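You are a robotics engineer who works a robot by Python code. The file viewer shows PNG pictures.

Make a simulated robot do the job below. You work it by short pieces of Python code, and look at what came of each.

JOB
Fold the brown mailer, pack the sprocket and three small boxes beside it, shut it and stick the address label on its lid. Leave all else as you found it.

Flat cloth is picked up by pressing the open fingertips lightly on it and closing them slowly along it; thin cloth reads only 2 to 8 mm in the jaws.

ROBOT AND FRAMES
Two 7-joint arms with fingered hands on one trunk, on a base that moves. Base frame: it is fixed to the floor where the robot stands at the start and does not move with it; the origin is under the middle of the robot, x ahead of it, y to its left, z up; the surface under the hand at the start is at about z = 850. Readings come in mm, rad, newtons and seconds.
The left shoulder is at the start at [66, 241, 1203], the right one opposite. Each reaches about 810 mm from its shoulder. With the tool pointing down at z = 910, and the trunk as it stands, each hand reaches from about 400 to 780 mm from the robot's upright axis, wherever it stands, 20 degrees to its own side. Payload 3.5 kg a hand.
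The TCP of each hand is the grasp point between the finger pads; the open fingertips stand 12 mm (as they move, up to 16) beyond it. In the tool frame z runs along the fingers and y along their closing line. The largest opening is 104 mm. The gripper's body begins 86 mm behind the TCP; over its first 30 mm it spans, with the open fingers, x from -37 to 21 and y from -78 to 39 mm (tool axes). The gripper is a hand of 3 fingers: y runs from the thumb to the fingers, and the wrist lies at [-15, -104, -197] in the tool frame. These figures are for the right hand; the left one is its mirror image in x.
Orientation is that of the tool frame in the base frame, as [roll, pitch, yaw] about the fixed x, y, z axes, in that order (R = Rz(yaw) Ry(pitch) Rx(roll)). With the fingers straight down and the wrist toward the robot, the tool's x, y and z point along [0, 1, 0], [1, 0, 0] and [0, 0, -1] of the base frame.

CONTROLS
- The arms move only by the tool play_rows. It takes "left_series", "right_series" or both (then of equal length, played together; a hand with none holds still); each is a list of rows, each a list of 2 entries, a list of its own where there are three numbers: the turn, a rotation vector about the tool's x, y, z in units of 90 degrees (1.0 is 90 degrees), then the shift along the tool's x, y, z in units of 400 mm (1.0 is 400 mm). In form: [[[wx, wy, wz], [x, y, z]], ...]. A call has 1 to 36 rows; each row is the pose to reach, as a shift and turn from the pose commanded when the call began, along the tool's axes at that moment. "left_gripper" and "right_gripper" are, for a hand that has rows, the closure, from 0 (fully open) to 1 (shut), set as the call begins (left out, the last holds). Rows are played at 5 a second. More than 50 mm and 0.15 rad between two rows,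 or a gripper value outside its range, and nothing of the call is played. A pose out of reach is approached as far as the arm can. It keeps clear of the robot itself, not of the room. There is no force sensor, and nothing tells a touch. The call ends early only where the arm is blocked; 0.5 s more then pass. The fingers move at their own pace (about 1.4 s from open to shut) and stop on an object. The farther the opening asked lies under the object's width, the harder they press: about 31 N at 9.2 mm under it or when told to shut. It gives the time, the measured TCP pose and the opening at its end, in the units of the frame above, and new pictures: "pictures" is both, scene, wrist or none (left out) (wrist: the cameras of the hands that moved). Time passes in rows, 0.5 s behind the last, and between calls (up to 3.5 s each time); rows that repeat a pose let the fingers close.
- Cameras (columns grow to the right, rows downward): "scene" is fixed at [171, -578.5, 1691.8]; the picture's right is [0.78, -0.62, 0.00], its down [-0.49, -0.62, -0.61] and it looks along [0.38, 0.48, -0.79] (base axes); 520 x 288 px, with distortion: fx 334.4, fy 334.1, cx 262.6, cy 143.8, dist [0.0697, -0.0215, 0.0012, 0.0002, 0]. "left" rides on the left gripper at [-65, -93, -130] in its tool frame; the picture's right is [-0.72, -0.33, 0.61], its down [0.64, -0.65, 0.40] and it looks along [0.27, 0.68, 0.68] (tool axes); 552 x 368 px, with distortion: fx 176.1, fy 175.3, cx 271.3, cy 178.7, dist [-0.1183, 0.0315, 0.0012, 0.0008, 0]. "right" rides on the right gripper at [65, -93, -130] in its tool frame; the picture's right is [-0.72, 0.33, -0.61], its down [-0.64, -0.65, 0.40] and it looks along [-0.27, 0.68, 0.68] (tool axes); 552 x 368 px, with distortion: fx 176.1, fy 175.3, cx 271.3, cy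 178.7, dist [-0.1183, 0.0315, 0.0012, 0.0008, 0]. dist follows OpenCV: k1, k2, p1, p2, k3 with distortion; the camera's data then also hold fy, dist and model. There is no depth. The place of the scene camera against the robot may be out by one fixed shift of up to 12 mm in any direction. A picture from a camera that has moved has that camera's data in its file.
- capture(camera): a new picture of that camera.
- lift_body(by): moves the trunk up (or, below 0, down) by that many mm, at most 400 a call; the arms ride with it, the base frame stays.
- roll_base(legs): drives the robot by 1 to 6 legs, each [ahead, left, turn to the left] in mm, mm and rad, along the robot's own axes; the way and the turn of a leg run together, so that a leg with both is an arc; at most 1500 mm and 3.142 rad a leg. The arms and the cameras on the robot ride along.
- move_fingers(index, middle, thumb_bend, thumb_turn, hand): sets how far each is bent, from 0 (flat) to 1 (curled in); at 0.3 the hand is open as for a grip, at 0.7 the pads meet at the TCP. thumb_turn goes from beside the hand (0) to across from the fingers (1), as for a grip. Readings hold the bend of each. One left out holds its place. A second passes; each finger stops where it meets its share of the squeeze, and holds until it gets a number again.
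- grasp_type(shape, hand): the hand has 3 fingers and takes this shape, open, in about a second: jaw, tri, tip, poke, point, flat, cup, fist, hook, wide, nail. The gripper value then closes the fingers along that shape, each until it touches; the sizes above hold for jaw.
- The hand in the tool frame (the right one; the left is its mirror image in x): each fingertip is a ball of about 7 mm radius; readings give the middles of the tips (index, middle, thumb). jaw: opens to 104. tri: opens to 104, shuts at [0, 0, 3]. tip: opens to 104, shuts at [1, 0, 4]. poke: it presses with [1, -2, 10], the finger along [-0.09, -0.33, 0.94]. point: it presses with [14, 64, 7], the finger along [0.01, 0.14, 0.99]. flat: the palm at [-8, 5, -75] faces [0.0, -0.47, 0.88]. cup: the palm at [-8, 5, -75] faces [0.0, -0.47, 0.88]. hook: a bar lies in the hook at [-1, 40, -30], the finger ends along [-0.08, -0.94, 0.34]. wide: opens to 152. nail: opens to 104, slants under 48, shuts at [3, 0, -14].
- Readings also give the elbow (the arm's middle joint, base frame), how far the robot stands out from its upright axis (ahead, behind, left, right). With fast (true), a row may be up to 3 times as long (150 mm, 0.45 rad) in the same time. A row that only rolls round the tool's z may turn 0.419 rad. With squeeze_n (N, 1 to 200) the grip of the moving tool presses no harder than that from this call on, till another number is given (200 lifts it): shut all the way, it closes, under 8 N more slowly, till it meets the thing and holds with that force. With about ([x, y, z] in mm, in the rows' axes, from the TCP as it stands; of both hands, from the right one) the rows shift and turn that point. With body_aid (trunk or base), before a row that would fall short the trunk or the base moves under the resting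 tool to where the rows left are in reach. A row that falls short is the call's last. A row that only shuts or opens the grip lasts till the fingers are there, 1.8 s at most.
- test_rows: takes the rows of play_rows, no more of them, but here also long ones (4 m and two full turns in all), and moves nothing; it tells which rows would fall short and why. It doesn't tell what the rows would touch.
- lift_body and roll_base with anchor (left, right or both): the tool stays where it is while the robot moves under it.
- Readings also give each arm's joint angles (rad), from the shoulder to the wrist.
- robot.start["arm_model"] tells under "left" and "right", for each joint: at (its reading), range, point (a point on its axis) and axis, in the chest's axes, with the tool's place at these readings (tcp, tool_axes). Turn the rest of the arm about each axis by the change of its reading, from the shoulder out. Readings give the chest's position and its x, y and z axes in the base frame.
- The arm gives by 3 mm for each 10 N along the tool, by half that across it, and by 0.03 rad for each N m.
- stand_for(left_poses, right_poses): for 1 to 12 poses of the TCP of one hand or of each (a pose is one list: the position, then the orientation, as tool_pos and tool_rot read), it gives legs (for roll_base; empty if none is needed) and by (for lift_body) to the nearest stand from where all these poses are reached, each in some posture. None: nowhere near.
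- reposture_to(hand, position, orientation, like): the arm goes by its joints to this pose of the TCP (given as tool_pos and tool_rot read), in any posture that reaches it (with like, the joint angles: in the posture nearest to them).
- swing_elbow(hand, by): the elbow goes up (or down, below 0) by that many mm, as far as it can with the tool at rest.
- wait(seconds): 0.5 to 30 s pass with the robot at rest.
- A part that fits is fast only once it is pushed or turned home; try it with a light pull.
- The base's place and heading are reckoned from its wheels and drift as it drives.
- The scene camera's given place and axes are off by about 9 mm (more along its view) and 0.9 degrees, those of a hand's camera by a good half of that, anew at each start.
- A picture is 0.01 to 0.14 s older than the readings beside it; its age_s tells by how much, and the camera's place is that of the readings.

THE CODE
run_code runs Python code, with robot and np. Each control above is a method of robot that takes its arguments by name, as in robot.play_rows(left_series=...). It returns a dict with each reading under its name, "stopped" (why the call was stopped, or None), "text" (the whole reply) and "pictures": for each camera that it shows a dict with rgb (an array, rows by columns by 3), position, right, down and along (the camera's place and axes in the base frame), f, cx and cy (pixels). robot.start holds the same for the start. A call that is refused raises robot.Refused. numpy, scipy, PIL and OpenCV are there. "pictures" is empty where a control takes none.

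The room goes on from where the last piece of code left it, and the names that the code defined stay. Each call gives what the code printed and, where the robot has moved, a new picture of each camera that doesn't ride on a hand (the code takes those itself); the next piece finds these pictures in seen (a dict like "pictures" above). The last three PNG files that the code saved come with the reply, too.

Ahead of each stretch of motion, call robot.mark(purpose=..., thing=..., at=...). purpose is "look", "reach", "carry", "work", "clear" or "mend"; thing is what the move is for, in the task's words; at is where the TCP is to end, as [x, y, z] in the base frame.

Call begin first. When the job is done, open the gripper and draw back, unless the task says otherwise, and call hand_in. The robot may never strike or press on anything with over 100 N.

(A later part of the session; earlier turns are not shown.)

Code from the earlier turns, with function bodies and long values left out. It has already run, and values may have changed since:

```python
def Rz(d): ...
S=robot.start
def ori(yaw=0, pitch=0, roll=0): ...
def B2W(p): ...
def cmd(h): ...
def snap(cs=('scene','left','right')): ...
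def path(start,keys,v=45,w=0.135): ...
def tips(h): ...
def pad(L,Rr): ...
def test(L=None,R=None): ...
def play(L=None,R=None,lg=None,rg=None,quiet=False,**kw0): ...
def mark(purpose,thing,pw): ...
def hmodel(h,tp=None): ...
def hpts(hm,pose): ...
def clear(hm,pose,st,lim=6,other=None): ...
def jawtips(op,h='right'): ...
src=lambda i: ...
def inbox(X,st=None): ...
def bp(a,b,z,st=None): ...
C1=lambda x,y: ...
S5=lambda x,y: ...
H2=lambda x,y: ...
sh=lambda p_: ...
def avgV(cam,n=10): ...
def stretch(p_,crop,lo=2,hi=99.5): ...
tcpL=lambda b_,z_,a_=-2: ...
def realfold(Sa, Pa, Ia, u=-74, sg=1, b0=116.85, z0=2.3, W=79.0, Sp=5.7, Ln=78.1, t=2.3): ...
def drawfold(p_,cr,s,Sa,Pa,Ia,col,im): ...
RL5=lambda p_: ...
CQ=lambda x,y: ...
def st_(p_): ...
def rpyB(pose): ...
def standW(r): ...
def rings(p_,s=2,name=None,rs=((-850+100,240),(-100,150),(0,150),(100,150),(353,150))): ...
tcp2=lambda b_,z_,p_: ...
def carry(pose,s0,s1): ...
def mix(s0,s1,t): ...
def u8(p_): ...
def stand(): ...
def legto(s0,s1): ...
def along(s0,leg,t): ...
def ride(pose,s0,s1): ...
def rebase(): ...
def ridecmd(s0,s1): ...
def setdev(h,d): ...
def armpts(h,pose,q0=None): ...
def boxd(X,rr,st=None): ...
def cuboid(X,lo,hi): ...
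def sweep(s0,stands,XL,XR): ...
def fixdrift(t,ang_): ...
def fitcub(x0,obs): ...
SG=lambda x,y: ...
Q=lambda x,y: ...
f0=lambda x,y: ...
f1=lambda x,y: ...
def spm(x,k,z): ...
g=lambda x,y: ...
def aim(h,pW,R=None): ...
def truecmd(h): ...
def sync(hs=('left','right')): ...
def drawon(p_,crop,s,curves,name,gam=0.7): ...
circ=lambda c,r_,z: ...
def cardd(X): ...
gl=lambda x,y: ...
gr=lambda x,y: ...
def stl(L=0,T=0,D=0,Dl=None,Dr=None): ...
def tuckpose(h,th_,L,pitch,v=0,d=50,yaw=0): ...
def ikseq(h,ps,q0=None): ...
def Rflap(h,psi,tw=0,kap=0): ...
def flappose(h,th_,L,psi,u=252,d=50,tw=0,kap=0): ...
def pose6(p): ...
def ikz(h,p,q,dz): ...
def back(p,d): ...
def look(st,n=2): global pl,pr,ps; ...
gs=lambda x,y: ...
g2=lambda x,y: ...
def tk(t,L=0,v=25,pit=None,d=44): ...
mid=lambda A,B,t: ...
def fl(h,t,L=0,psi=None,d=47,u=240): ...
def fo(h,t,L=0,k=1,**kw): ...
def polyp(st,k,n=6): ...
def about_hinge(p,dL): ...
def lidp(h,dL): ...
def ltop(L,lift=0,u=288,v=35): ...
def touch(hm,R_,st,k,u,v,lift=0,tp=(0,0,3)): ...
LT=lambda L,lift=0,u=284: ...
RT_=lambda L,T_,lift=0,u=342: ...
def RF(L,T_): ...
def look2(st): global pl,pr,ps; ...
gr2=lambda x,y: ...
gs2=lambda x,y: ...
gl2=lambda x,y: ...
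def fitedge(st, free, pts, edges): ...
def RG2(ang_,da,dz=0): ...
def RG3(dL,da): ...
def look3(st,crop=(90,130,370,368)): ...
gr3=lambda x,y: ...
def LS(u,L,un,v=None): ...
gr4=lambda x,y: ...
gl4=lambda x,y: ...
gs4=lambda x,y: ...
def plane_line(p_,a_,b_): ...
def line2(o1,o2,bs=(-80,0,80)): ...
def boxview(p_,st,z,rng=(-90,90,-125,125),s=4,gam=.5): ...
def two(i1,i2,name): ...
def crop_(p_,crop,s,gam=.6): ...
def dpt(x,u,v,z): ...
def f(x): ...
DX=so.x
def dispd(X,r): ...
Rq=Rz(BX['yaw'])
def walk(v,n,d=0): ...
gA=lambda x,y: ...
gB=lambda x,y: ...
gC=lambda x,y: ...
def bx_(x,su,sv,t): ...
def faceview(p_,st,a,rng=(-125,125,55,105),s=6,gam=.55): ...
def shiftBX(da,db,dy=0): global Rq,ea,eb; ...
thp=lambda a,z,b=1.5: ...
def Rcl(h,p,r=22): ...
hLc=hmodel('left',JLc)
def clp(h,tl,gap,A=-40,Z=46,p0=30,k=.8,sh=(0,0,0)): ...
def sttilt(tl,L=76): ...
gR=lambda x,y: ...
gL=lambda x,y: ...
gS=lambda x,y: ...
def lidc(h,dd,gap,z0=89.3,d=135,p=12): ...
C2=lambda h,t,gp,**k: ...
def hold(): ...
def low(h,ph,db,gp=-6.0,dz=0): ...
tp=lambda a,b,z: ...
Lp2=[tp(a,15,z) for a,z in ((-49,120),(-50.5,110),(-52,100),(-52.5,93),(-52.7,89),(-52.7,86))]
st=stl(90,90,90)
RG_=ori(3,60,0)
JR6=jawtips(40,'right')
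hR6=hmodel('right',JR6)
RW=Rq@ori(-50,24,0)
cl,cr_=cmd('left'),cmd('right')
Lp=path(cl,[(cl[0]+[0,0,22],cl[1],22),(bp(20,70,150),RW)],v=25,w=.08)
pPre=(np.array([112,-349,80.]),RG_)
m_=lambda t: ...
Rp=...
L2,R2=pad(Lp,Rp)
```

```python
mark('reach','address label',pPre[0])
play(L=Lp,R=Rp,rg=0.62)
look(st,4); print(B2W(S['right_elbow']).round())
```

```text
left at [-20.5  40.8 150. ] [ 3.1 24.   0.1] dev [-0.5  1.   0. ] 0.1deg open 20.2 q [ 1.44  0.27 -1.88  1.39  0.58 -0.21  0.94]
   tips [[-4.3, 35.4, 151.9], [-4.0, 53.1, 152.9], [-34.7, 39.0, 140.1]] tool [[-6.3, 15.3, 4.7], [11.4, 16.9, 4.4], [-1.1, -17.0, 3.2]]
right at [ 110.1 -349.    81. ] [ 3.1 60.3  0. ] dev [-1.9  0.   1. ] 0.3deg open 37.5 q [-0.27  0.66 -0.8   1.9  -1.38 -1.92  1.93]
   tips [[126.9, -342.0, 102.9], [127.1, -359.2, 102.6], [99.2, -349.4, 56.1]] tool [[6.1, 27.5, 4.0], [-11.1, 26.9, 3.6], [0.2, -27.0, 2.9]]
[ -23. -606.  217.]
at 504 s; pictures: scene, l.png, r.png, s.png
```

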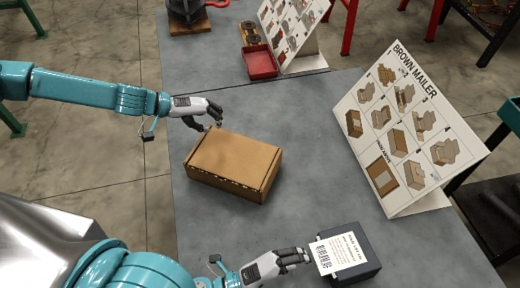

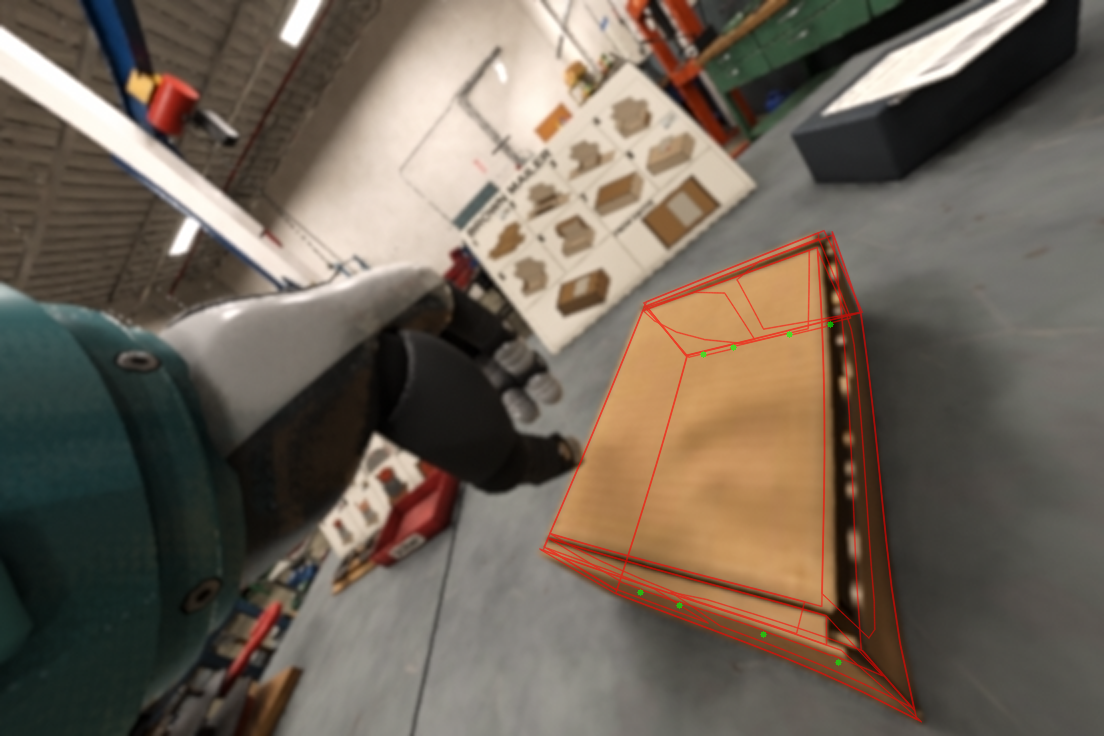

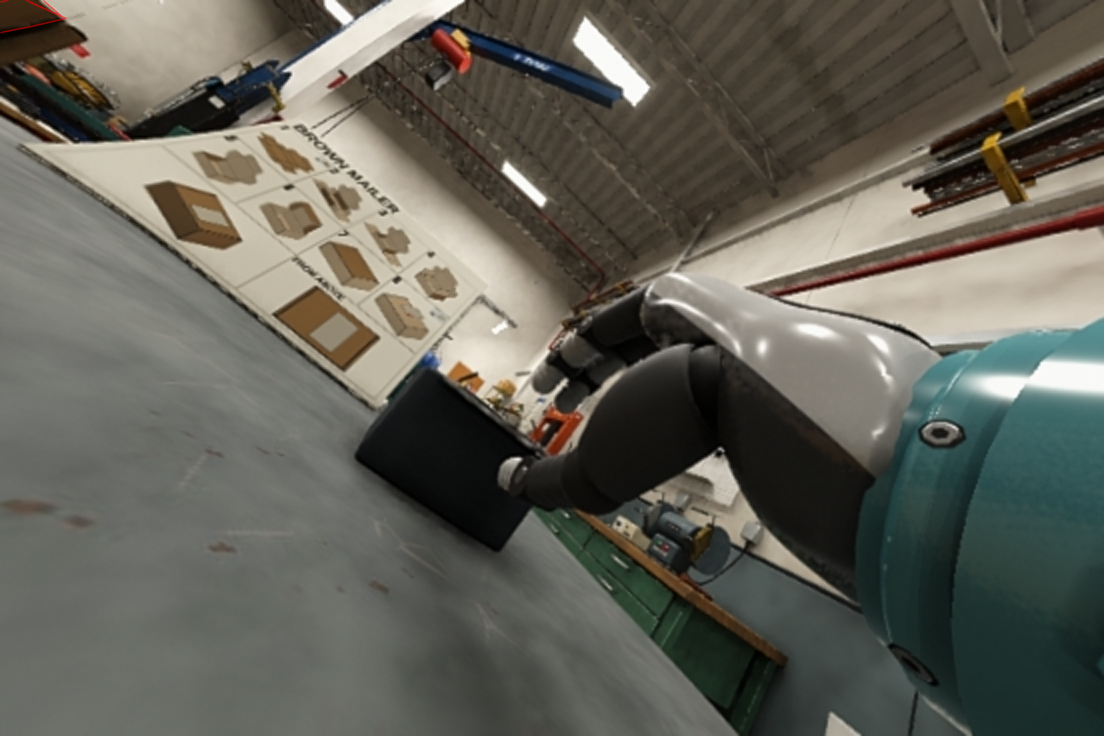

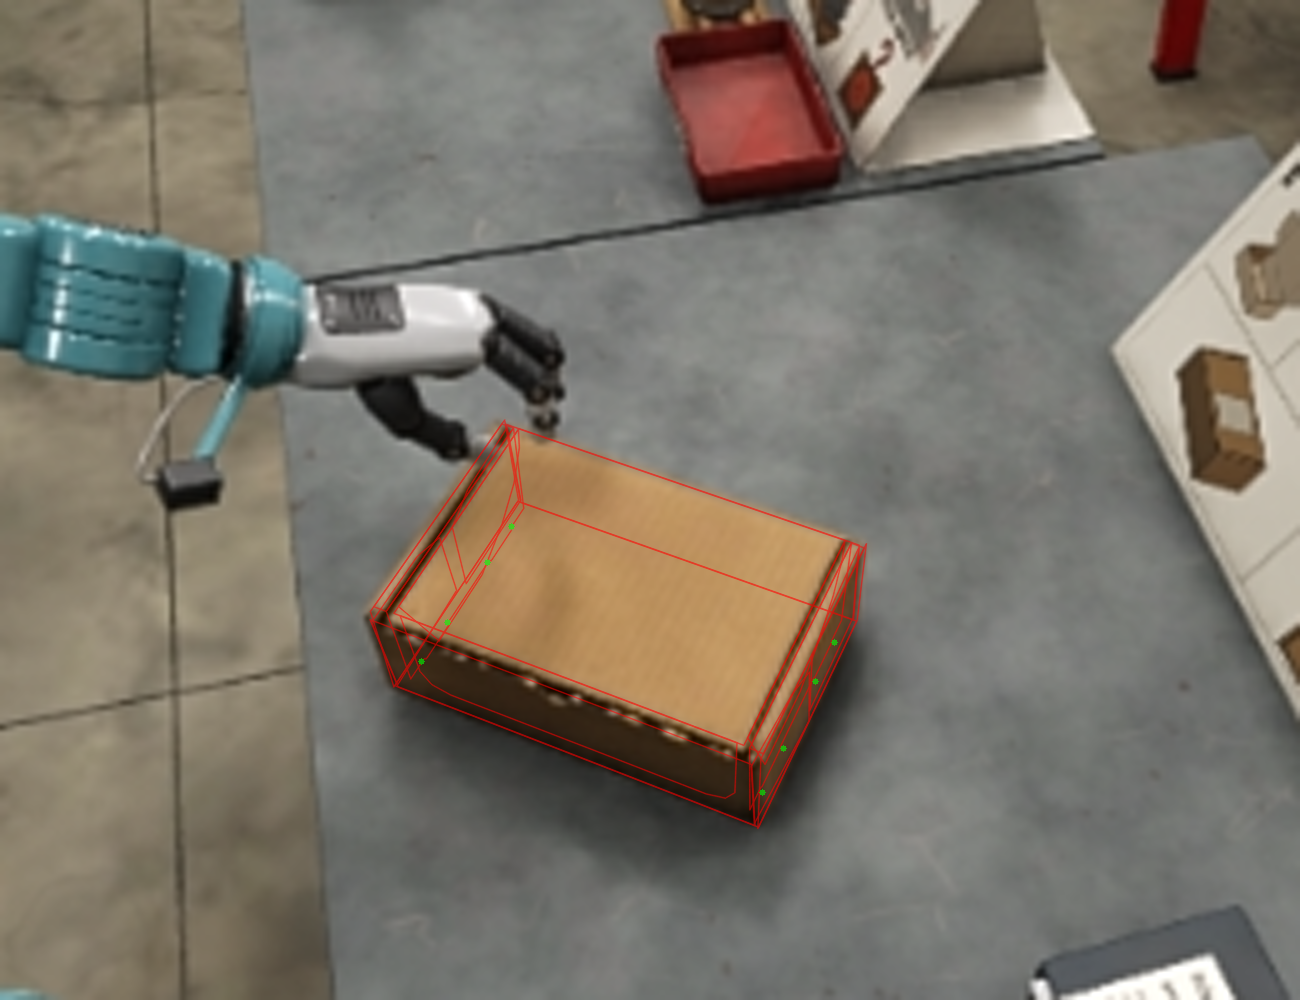

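```python
pl=avgV('left',8); pr=avgV('right',10); ps=avgV('scene',6)
def rect(x,u0,u1,w,z,n=8):
    Q=[(u0,w/2),(u1,w/2),(u1,-w/2),(u0,-w/2),(u0,w/2)]
    return np.array([dpt(x,*(np.array(Q[i])+(np.array(Q[i+1])-Q[i])*t),z) for i in range(4) for t in np.linspace(0,1,n)])
cv=[(rect(DX,DX[6],DX[7],DX[8],72),'red'),(rect(DX,0,DX[3],DX[4],0),'cyan')]
drawon(pr,(170,160,300,285),11,cv[1:]+[([cv[0][0][0]],'red'),([cv[0][0][23]],'red')],'r.png',gam=.45); drawon(pl,(385,0,552,100),10,cv,'l.png',gam=.8); drawon(ps,(270,210,395,288),12,cv+[([t_],'lime') for t_ in tips('right')],'s.png',gam=.9)
```

```text
at 504 s; pictures: r.png, l.png, s.png
```

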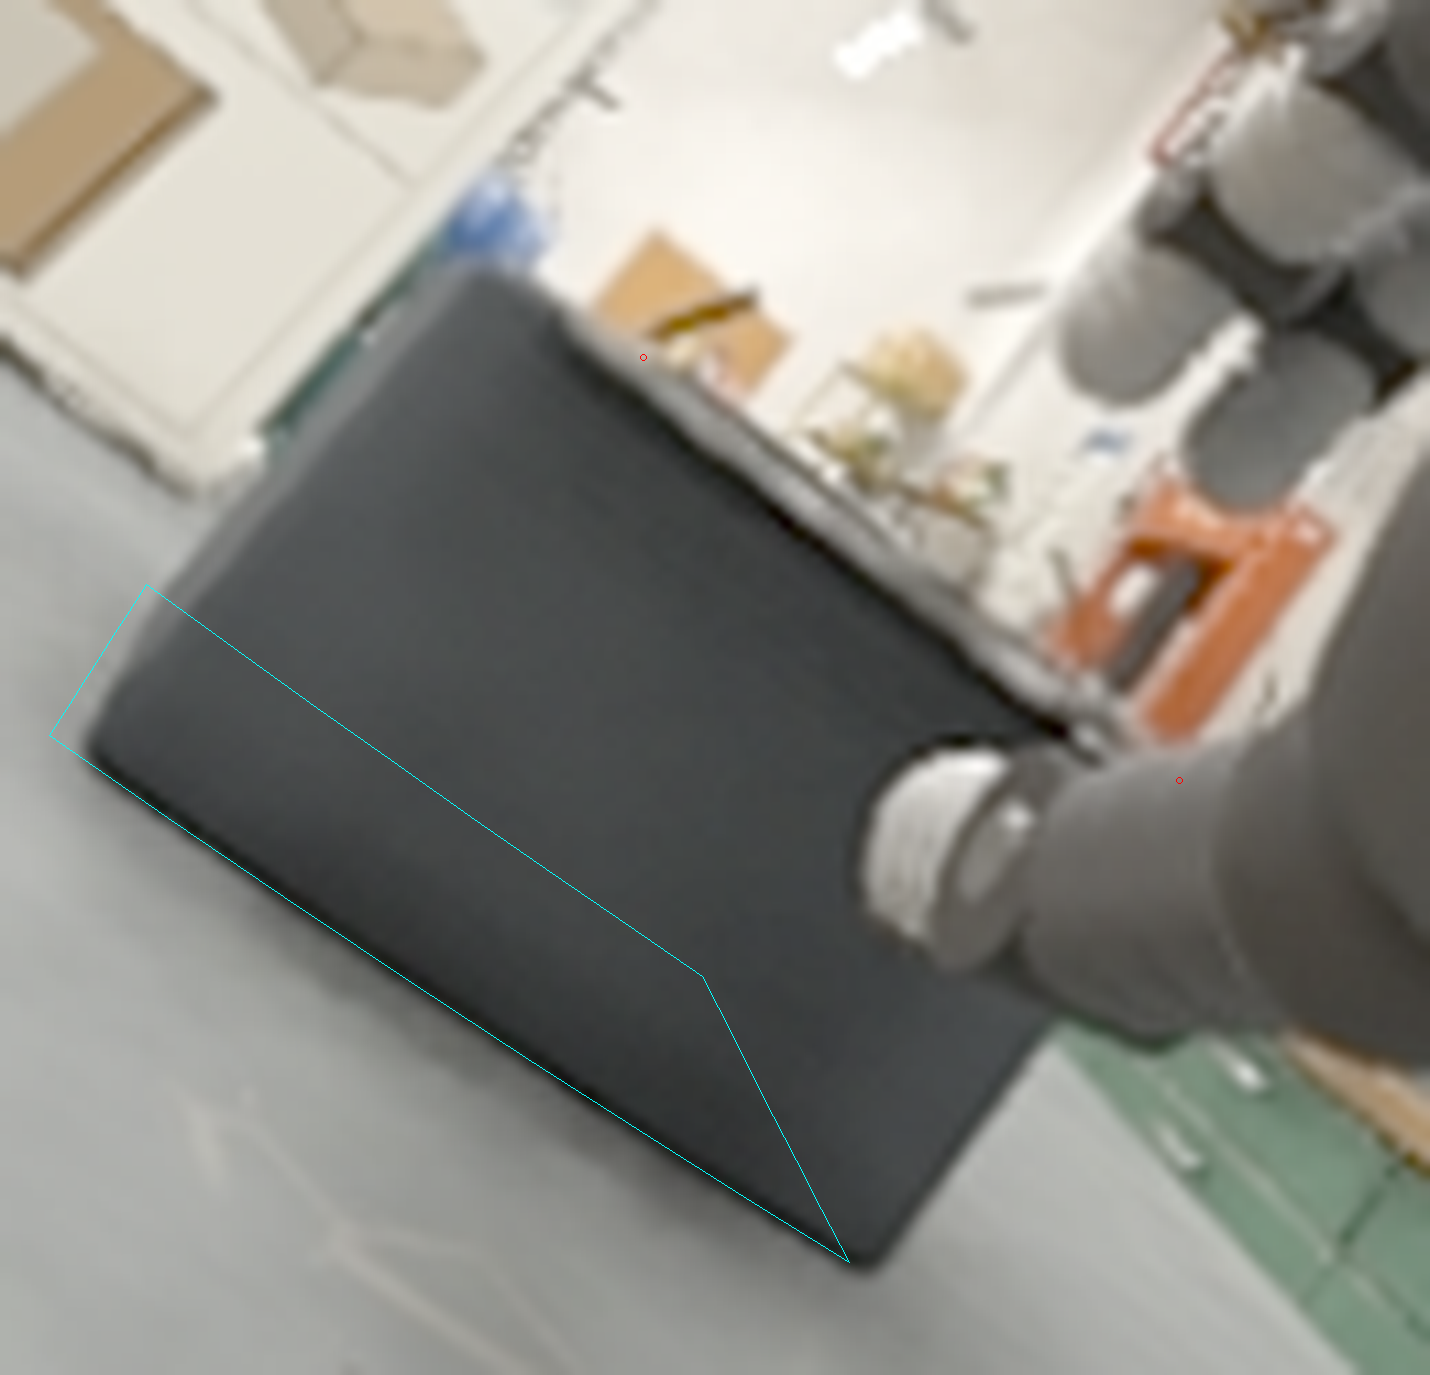

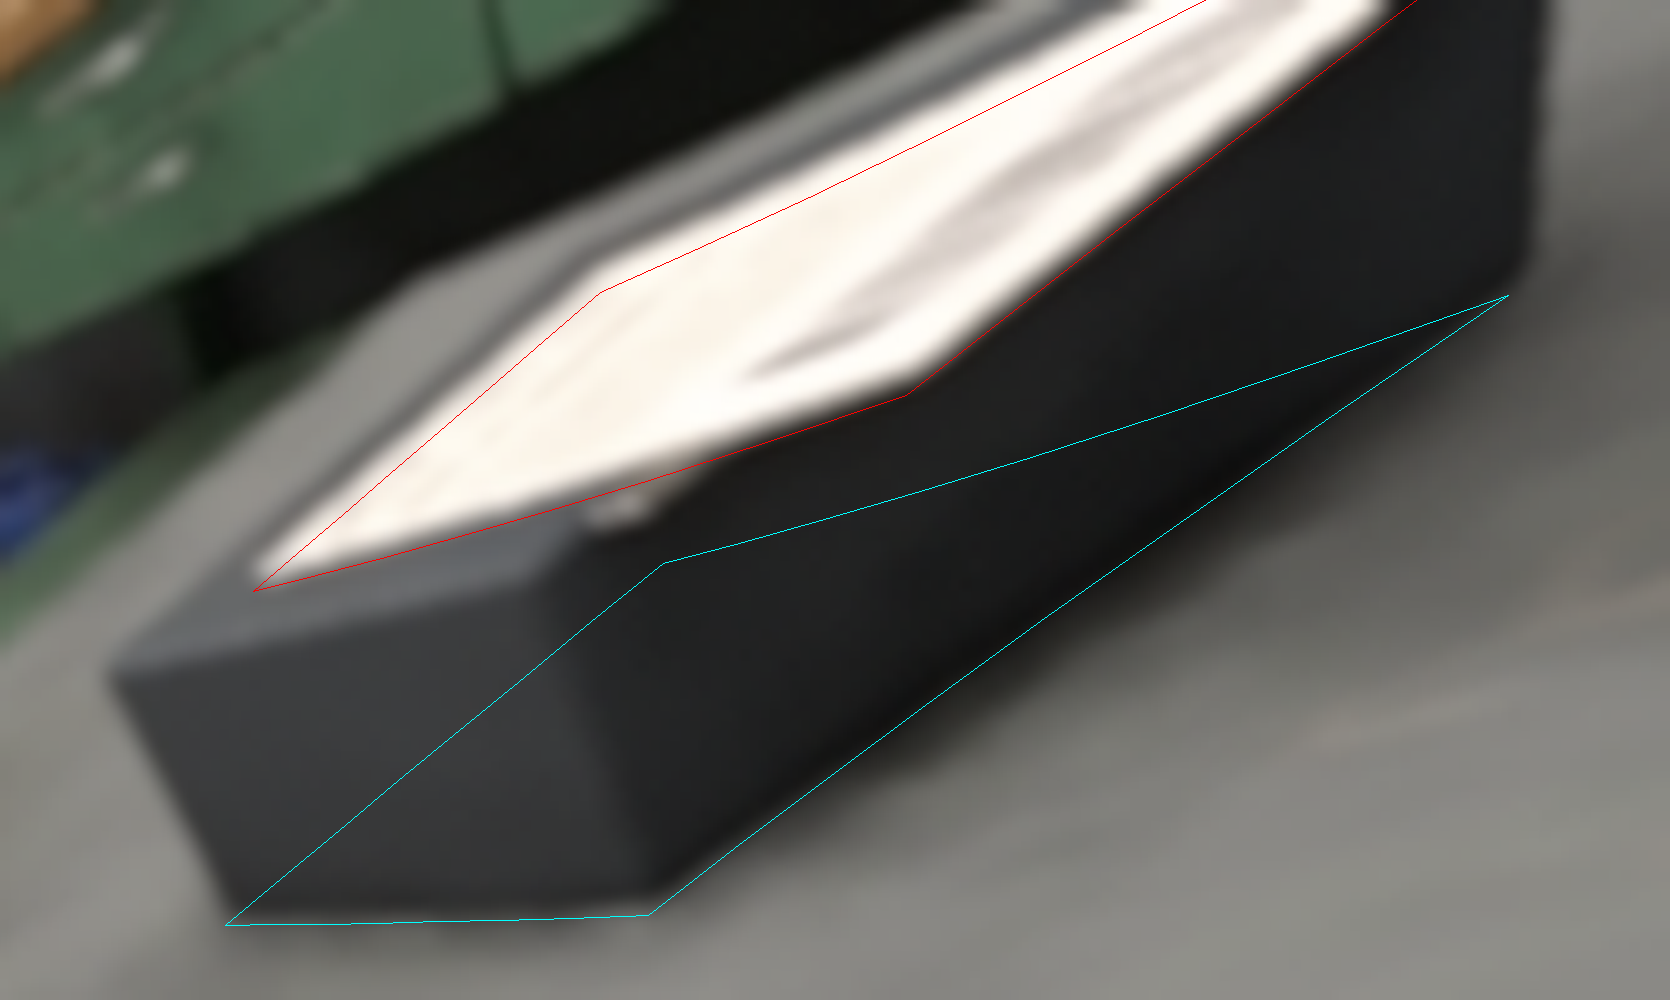

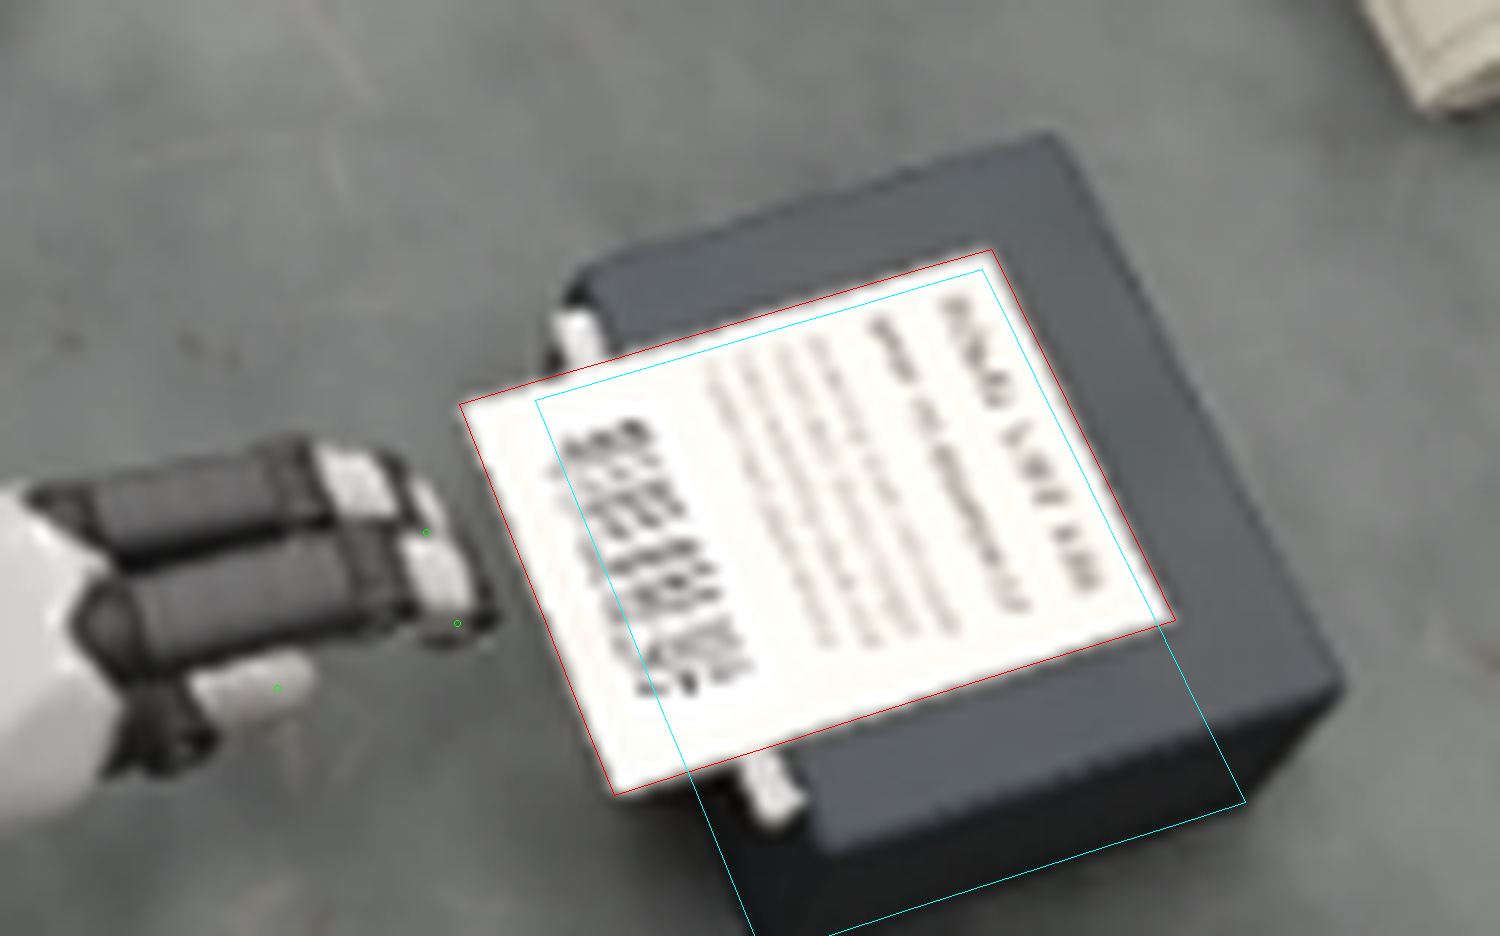

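```python
sync(['right']); pG=aim('right',np.array([162.5,-349.,74.8]),RG_)
print(np.round(pG[0],1),round(dispd(hpts(hR6,pG),hR6[2])))
Rp=path(cmd('right'),[pG],v=20)
mark('reach','address label',pG[0])
play(R=Rp)
pr=avgV('right',3); drawon(pr,(170,140,320,285),9,[],'a.png',gam=.45)
tp_=tips('right'); print(tp_.round(1))
if 146<tp_[2][0]<158 and tp_[2][2]<60:
    play(R=[pG],rg=1,squeeze_n=9)
snap(); pr=avgV('right',4); pl=avgV('left',4); ps=avgV('scene',4)
drawon(pr,(170,140,320,285),9,[],'r.png',gam=.45); drawon(ps,(270,210,395,288),12,cv,'s.png',gam=.9)
```

```text
[ 164.6 -349.1   73.3] 9
right at [ 163.  -349.4   73.6] [ 2.9 59.7  0.1] dev [-1.6 -0.3  0.3] 0.1deg open 37.5 q [-0.35  0.63 -0.54  1.84 -1.36 -1.69  1.97]
   tips [[180.0, -342.5, 95.3], [180.3, -359.7, 95.0], [151.9, -349.7, 48.8]] tool [[6.1, 27.5, 4.0], [-11.1, 26.9, 3.6], [0.2, -27.0, 2.9]]
[[ 180.  -342.5   95.3]
 [ 180.3 -359.7   95. ]
 [ 151.9 -349.7   48.8]]
right at [ 163.9 -350.8   74.6] [ 2.9 60.1  0.1] dev [-0.7 -1.7  1.3] 0.4deg open 3.1 q [-0.35  0.63 -0.54  1.84 -1.37 -1.7   1.97]
   tips [[170.5, -344.4, 80.2], [172.6, -361.3, 80.5], [162.4, -350.0, 67.2]] tool [[6.0, 8.3, 3.2], [-10.9, 9.2, 4.1], [0.8, -7.1, 2.4]]
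at 507 s; pictures: scene, a.png, r.png, s.png
```

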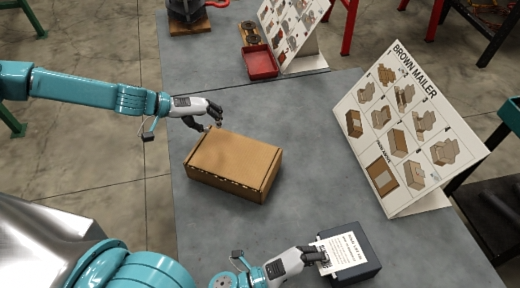

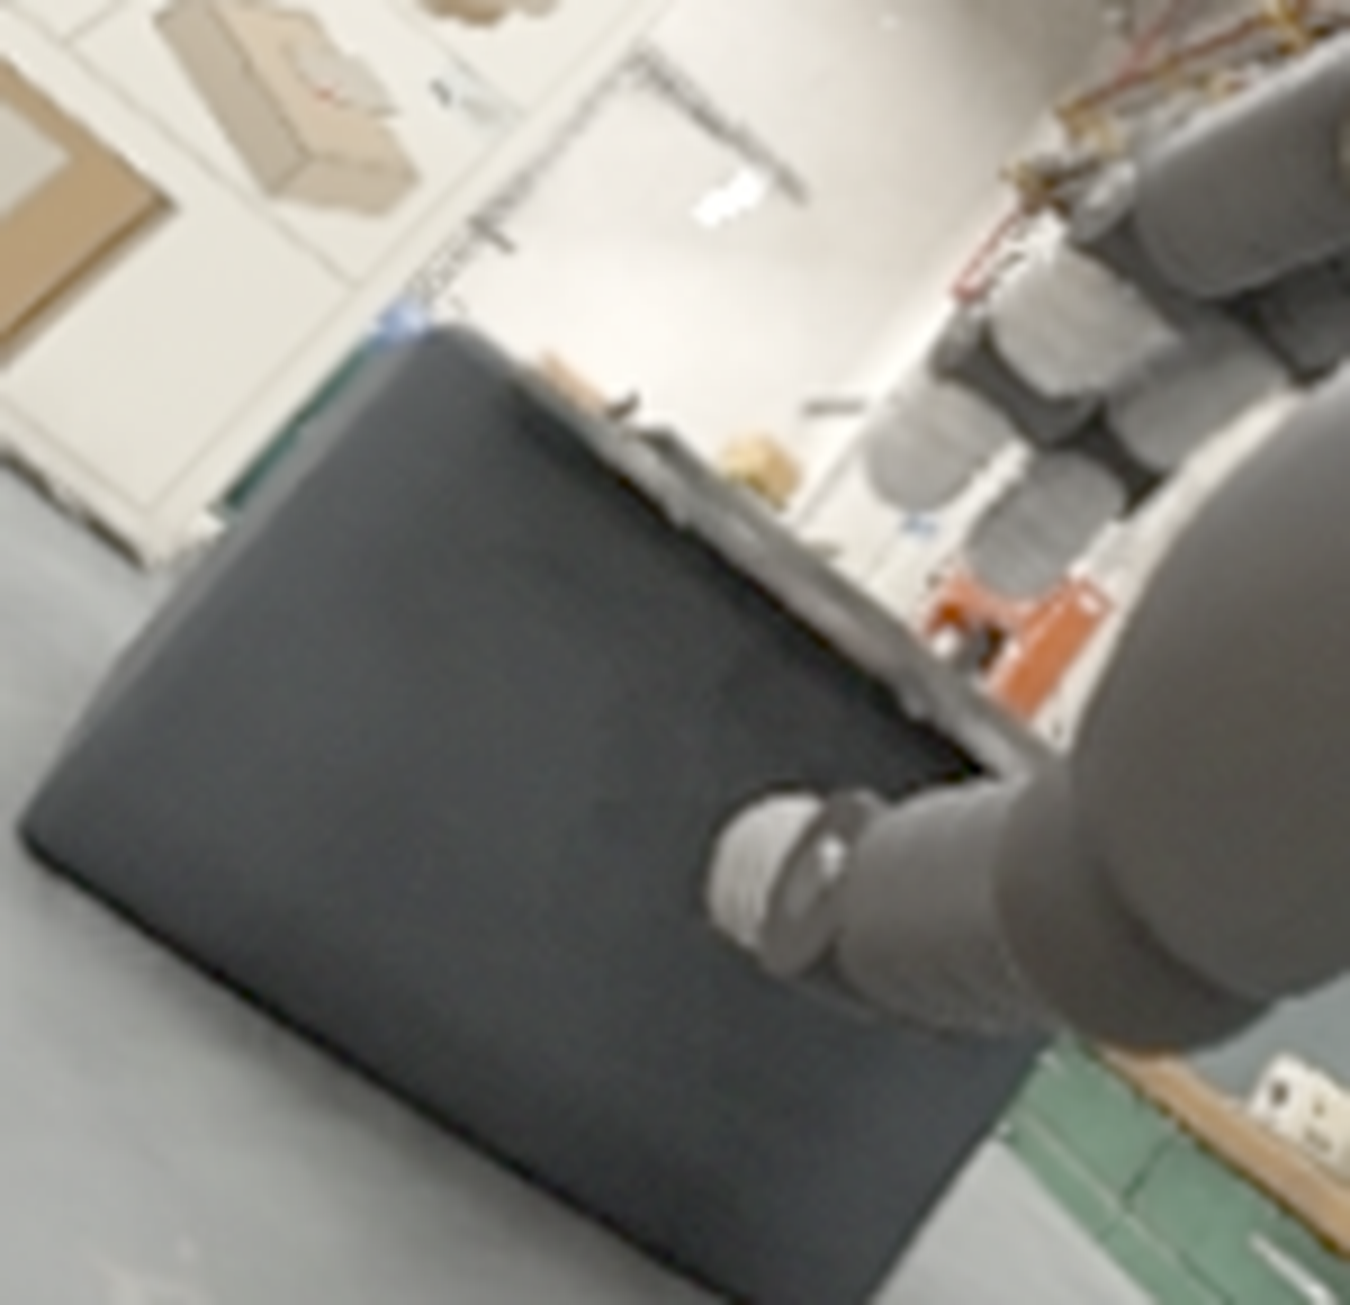

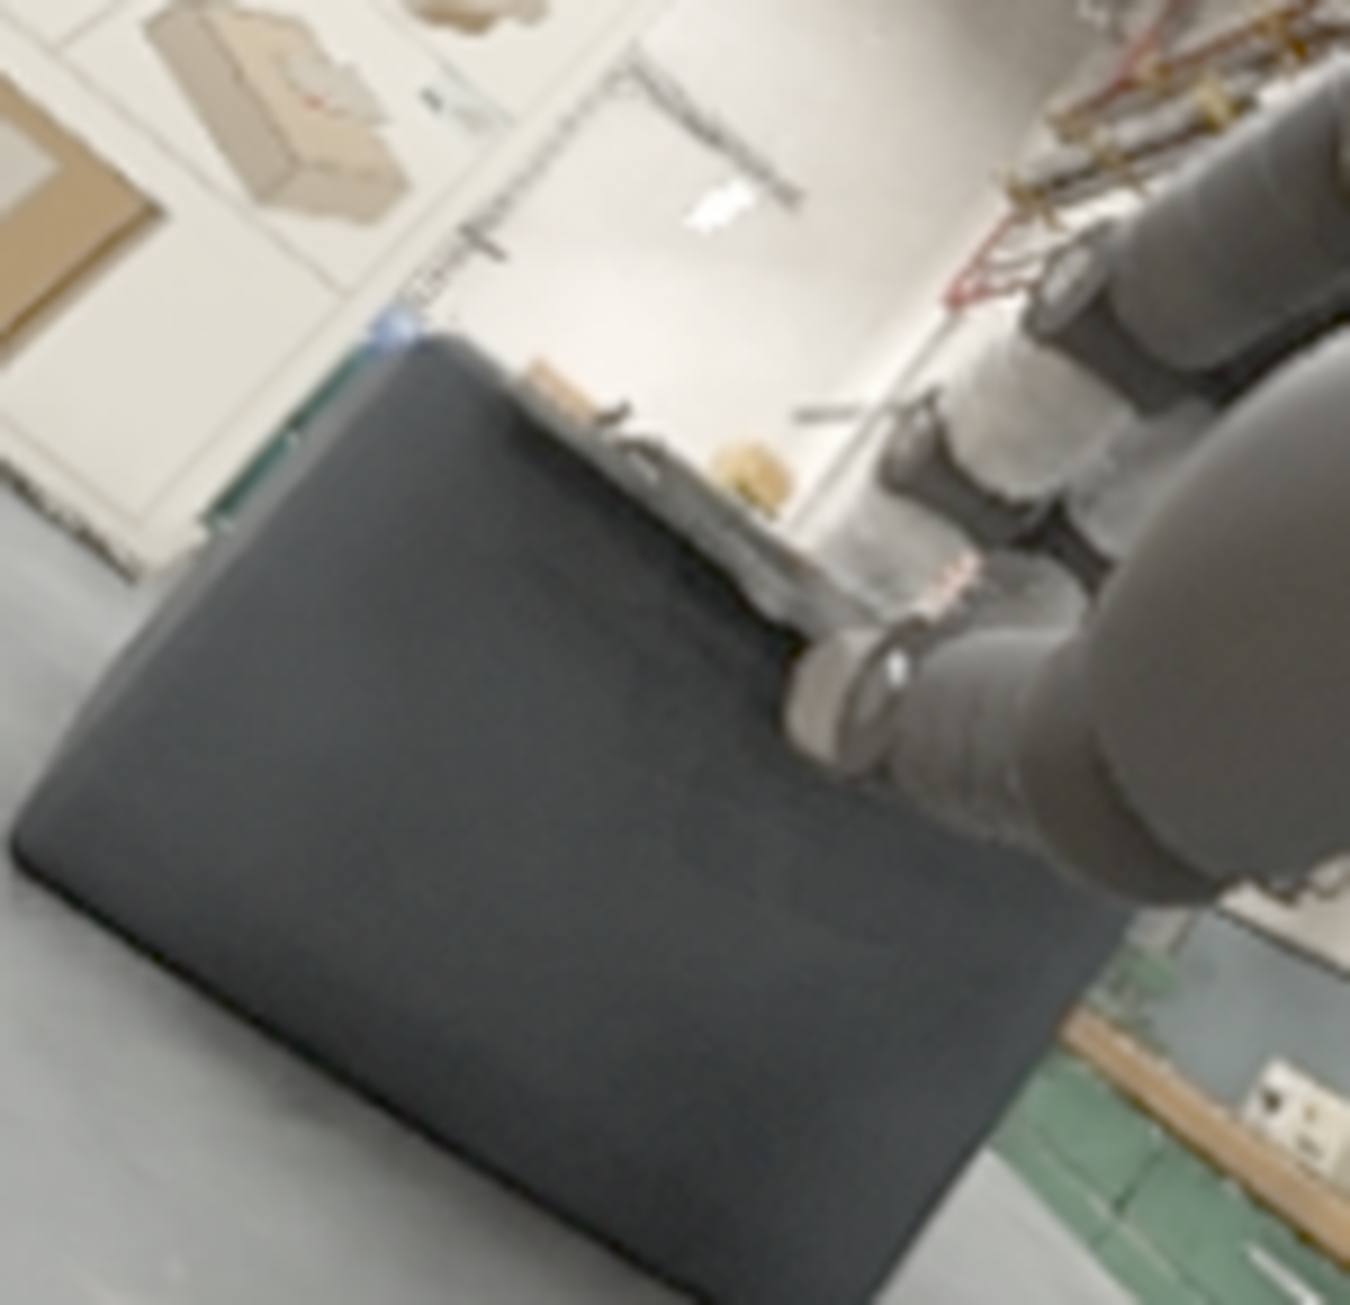

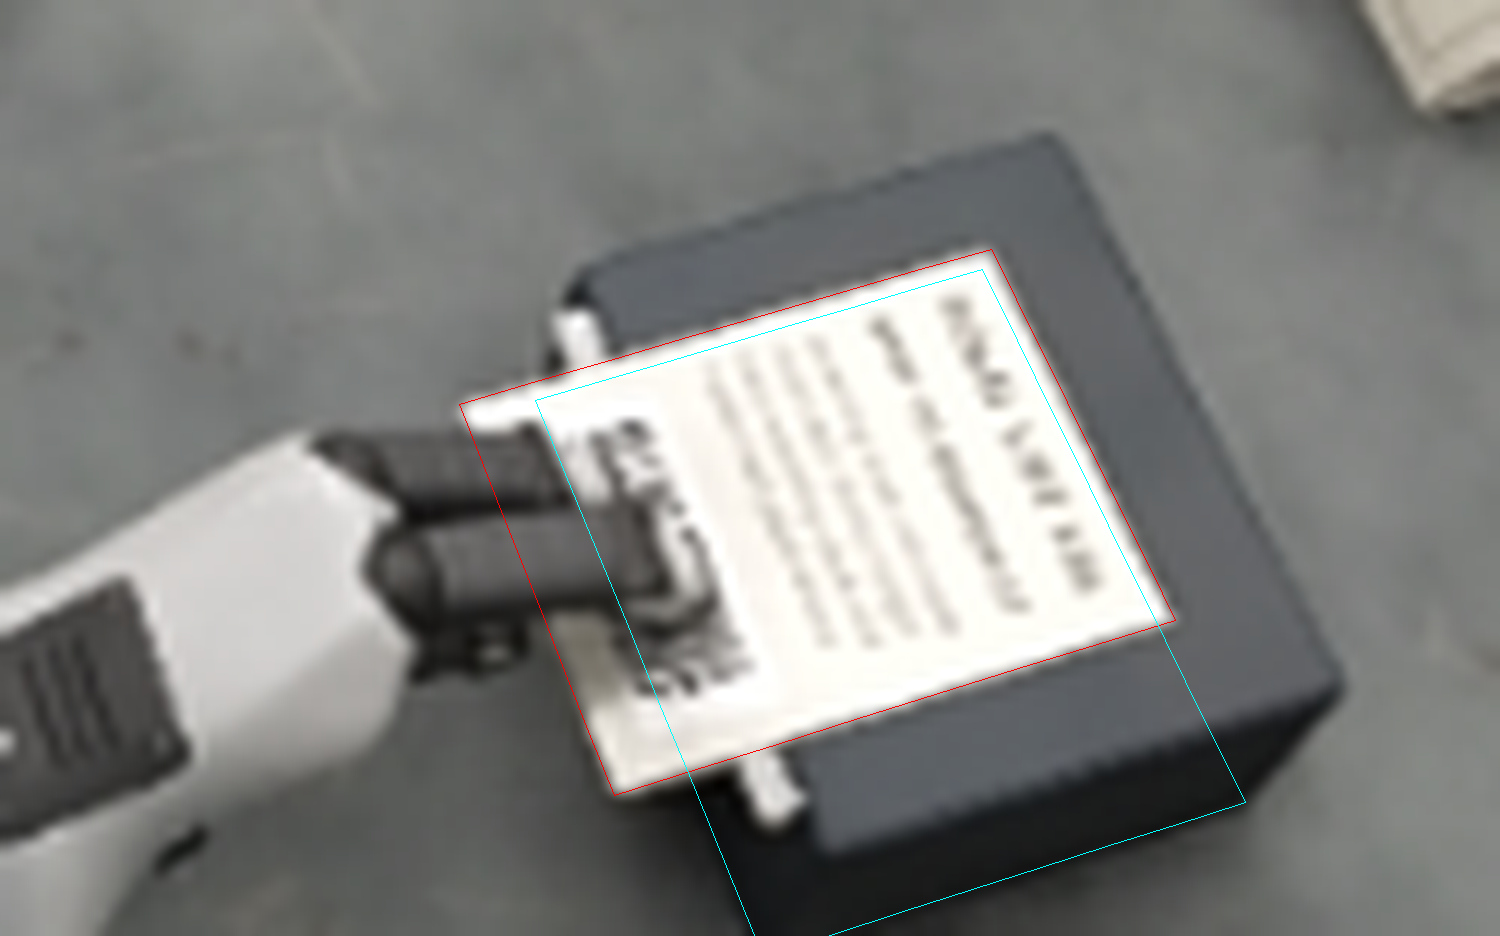

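```python
c0=cmd('right'); fw=Rz(3)@np.array([1.,0,0]); UP=np.array([0,0,1.])
Rp=[(c0[0]-da*fw+dz*UP,c0[1]) for da,dz in ((2,2),(6,6),(12,12),(19,20),(26,29))]
mark('carry','address label',Rp[-1][0])
play(R=Rp)
def look_lab():
    global pr,pl,ps
    snap(); pr=avgV('right',4); pl=avgV('left',4); ps=avgV('scene',4)
look_lab()
drawon(pr,(150,130,320,290),8,[],'r.png',gam=.45); drawon(ps,(270,200,395,288),12,cv,'s.png',gam=.9); drawon(pl,(385,0,552,100),9,cv,'l.png',gam=.8)
```

```text
right at [ 140.6 -350.9  104. ] [ 3.1 59.6  0.1] dev [ 1.9 -0.4  1.7] 0.3deg open 1.3 q [-0.42  0.62 -0.52  2.   -1.42 -1.72  1.86]
   tips [[146.4, -344.7, 107.2], [147.3, -361.3, 108.5], [140.7, -350.0, 98.2]] tool [[5.8, 5.9, 3.7], [-10.8, 7.0, 3.0], [0.8, -4.9, 3.1]]
at 509 s; pictures: scene, r.png, s.png, l.png
```

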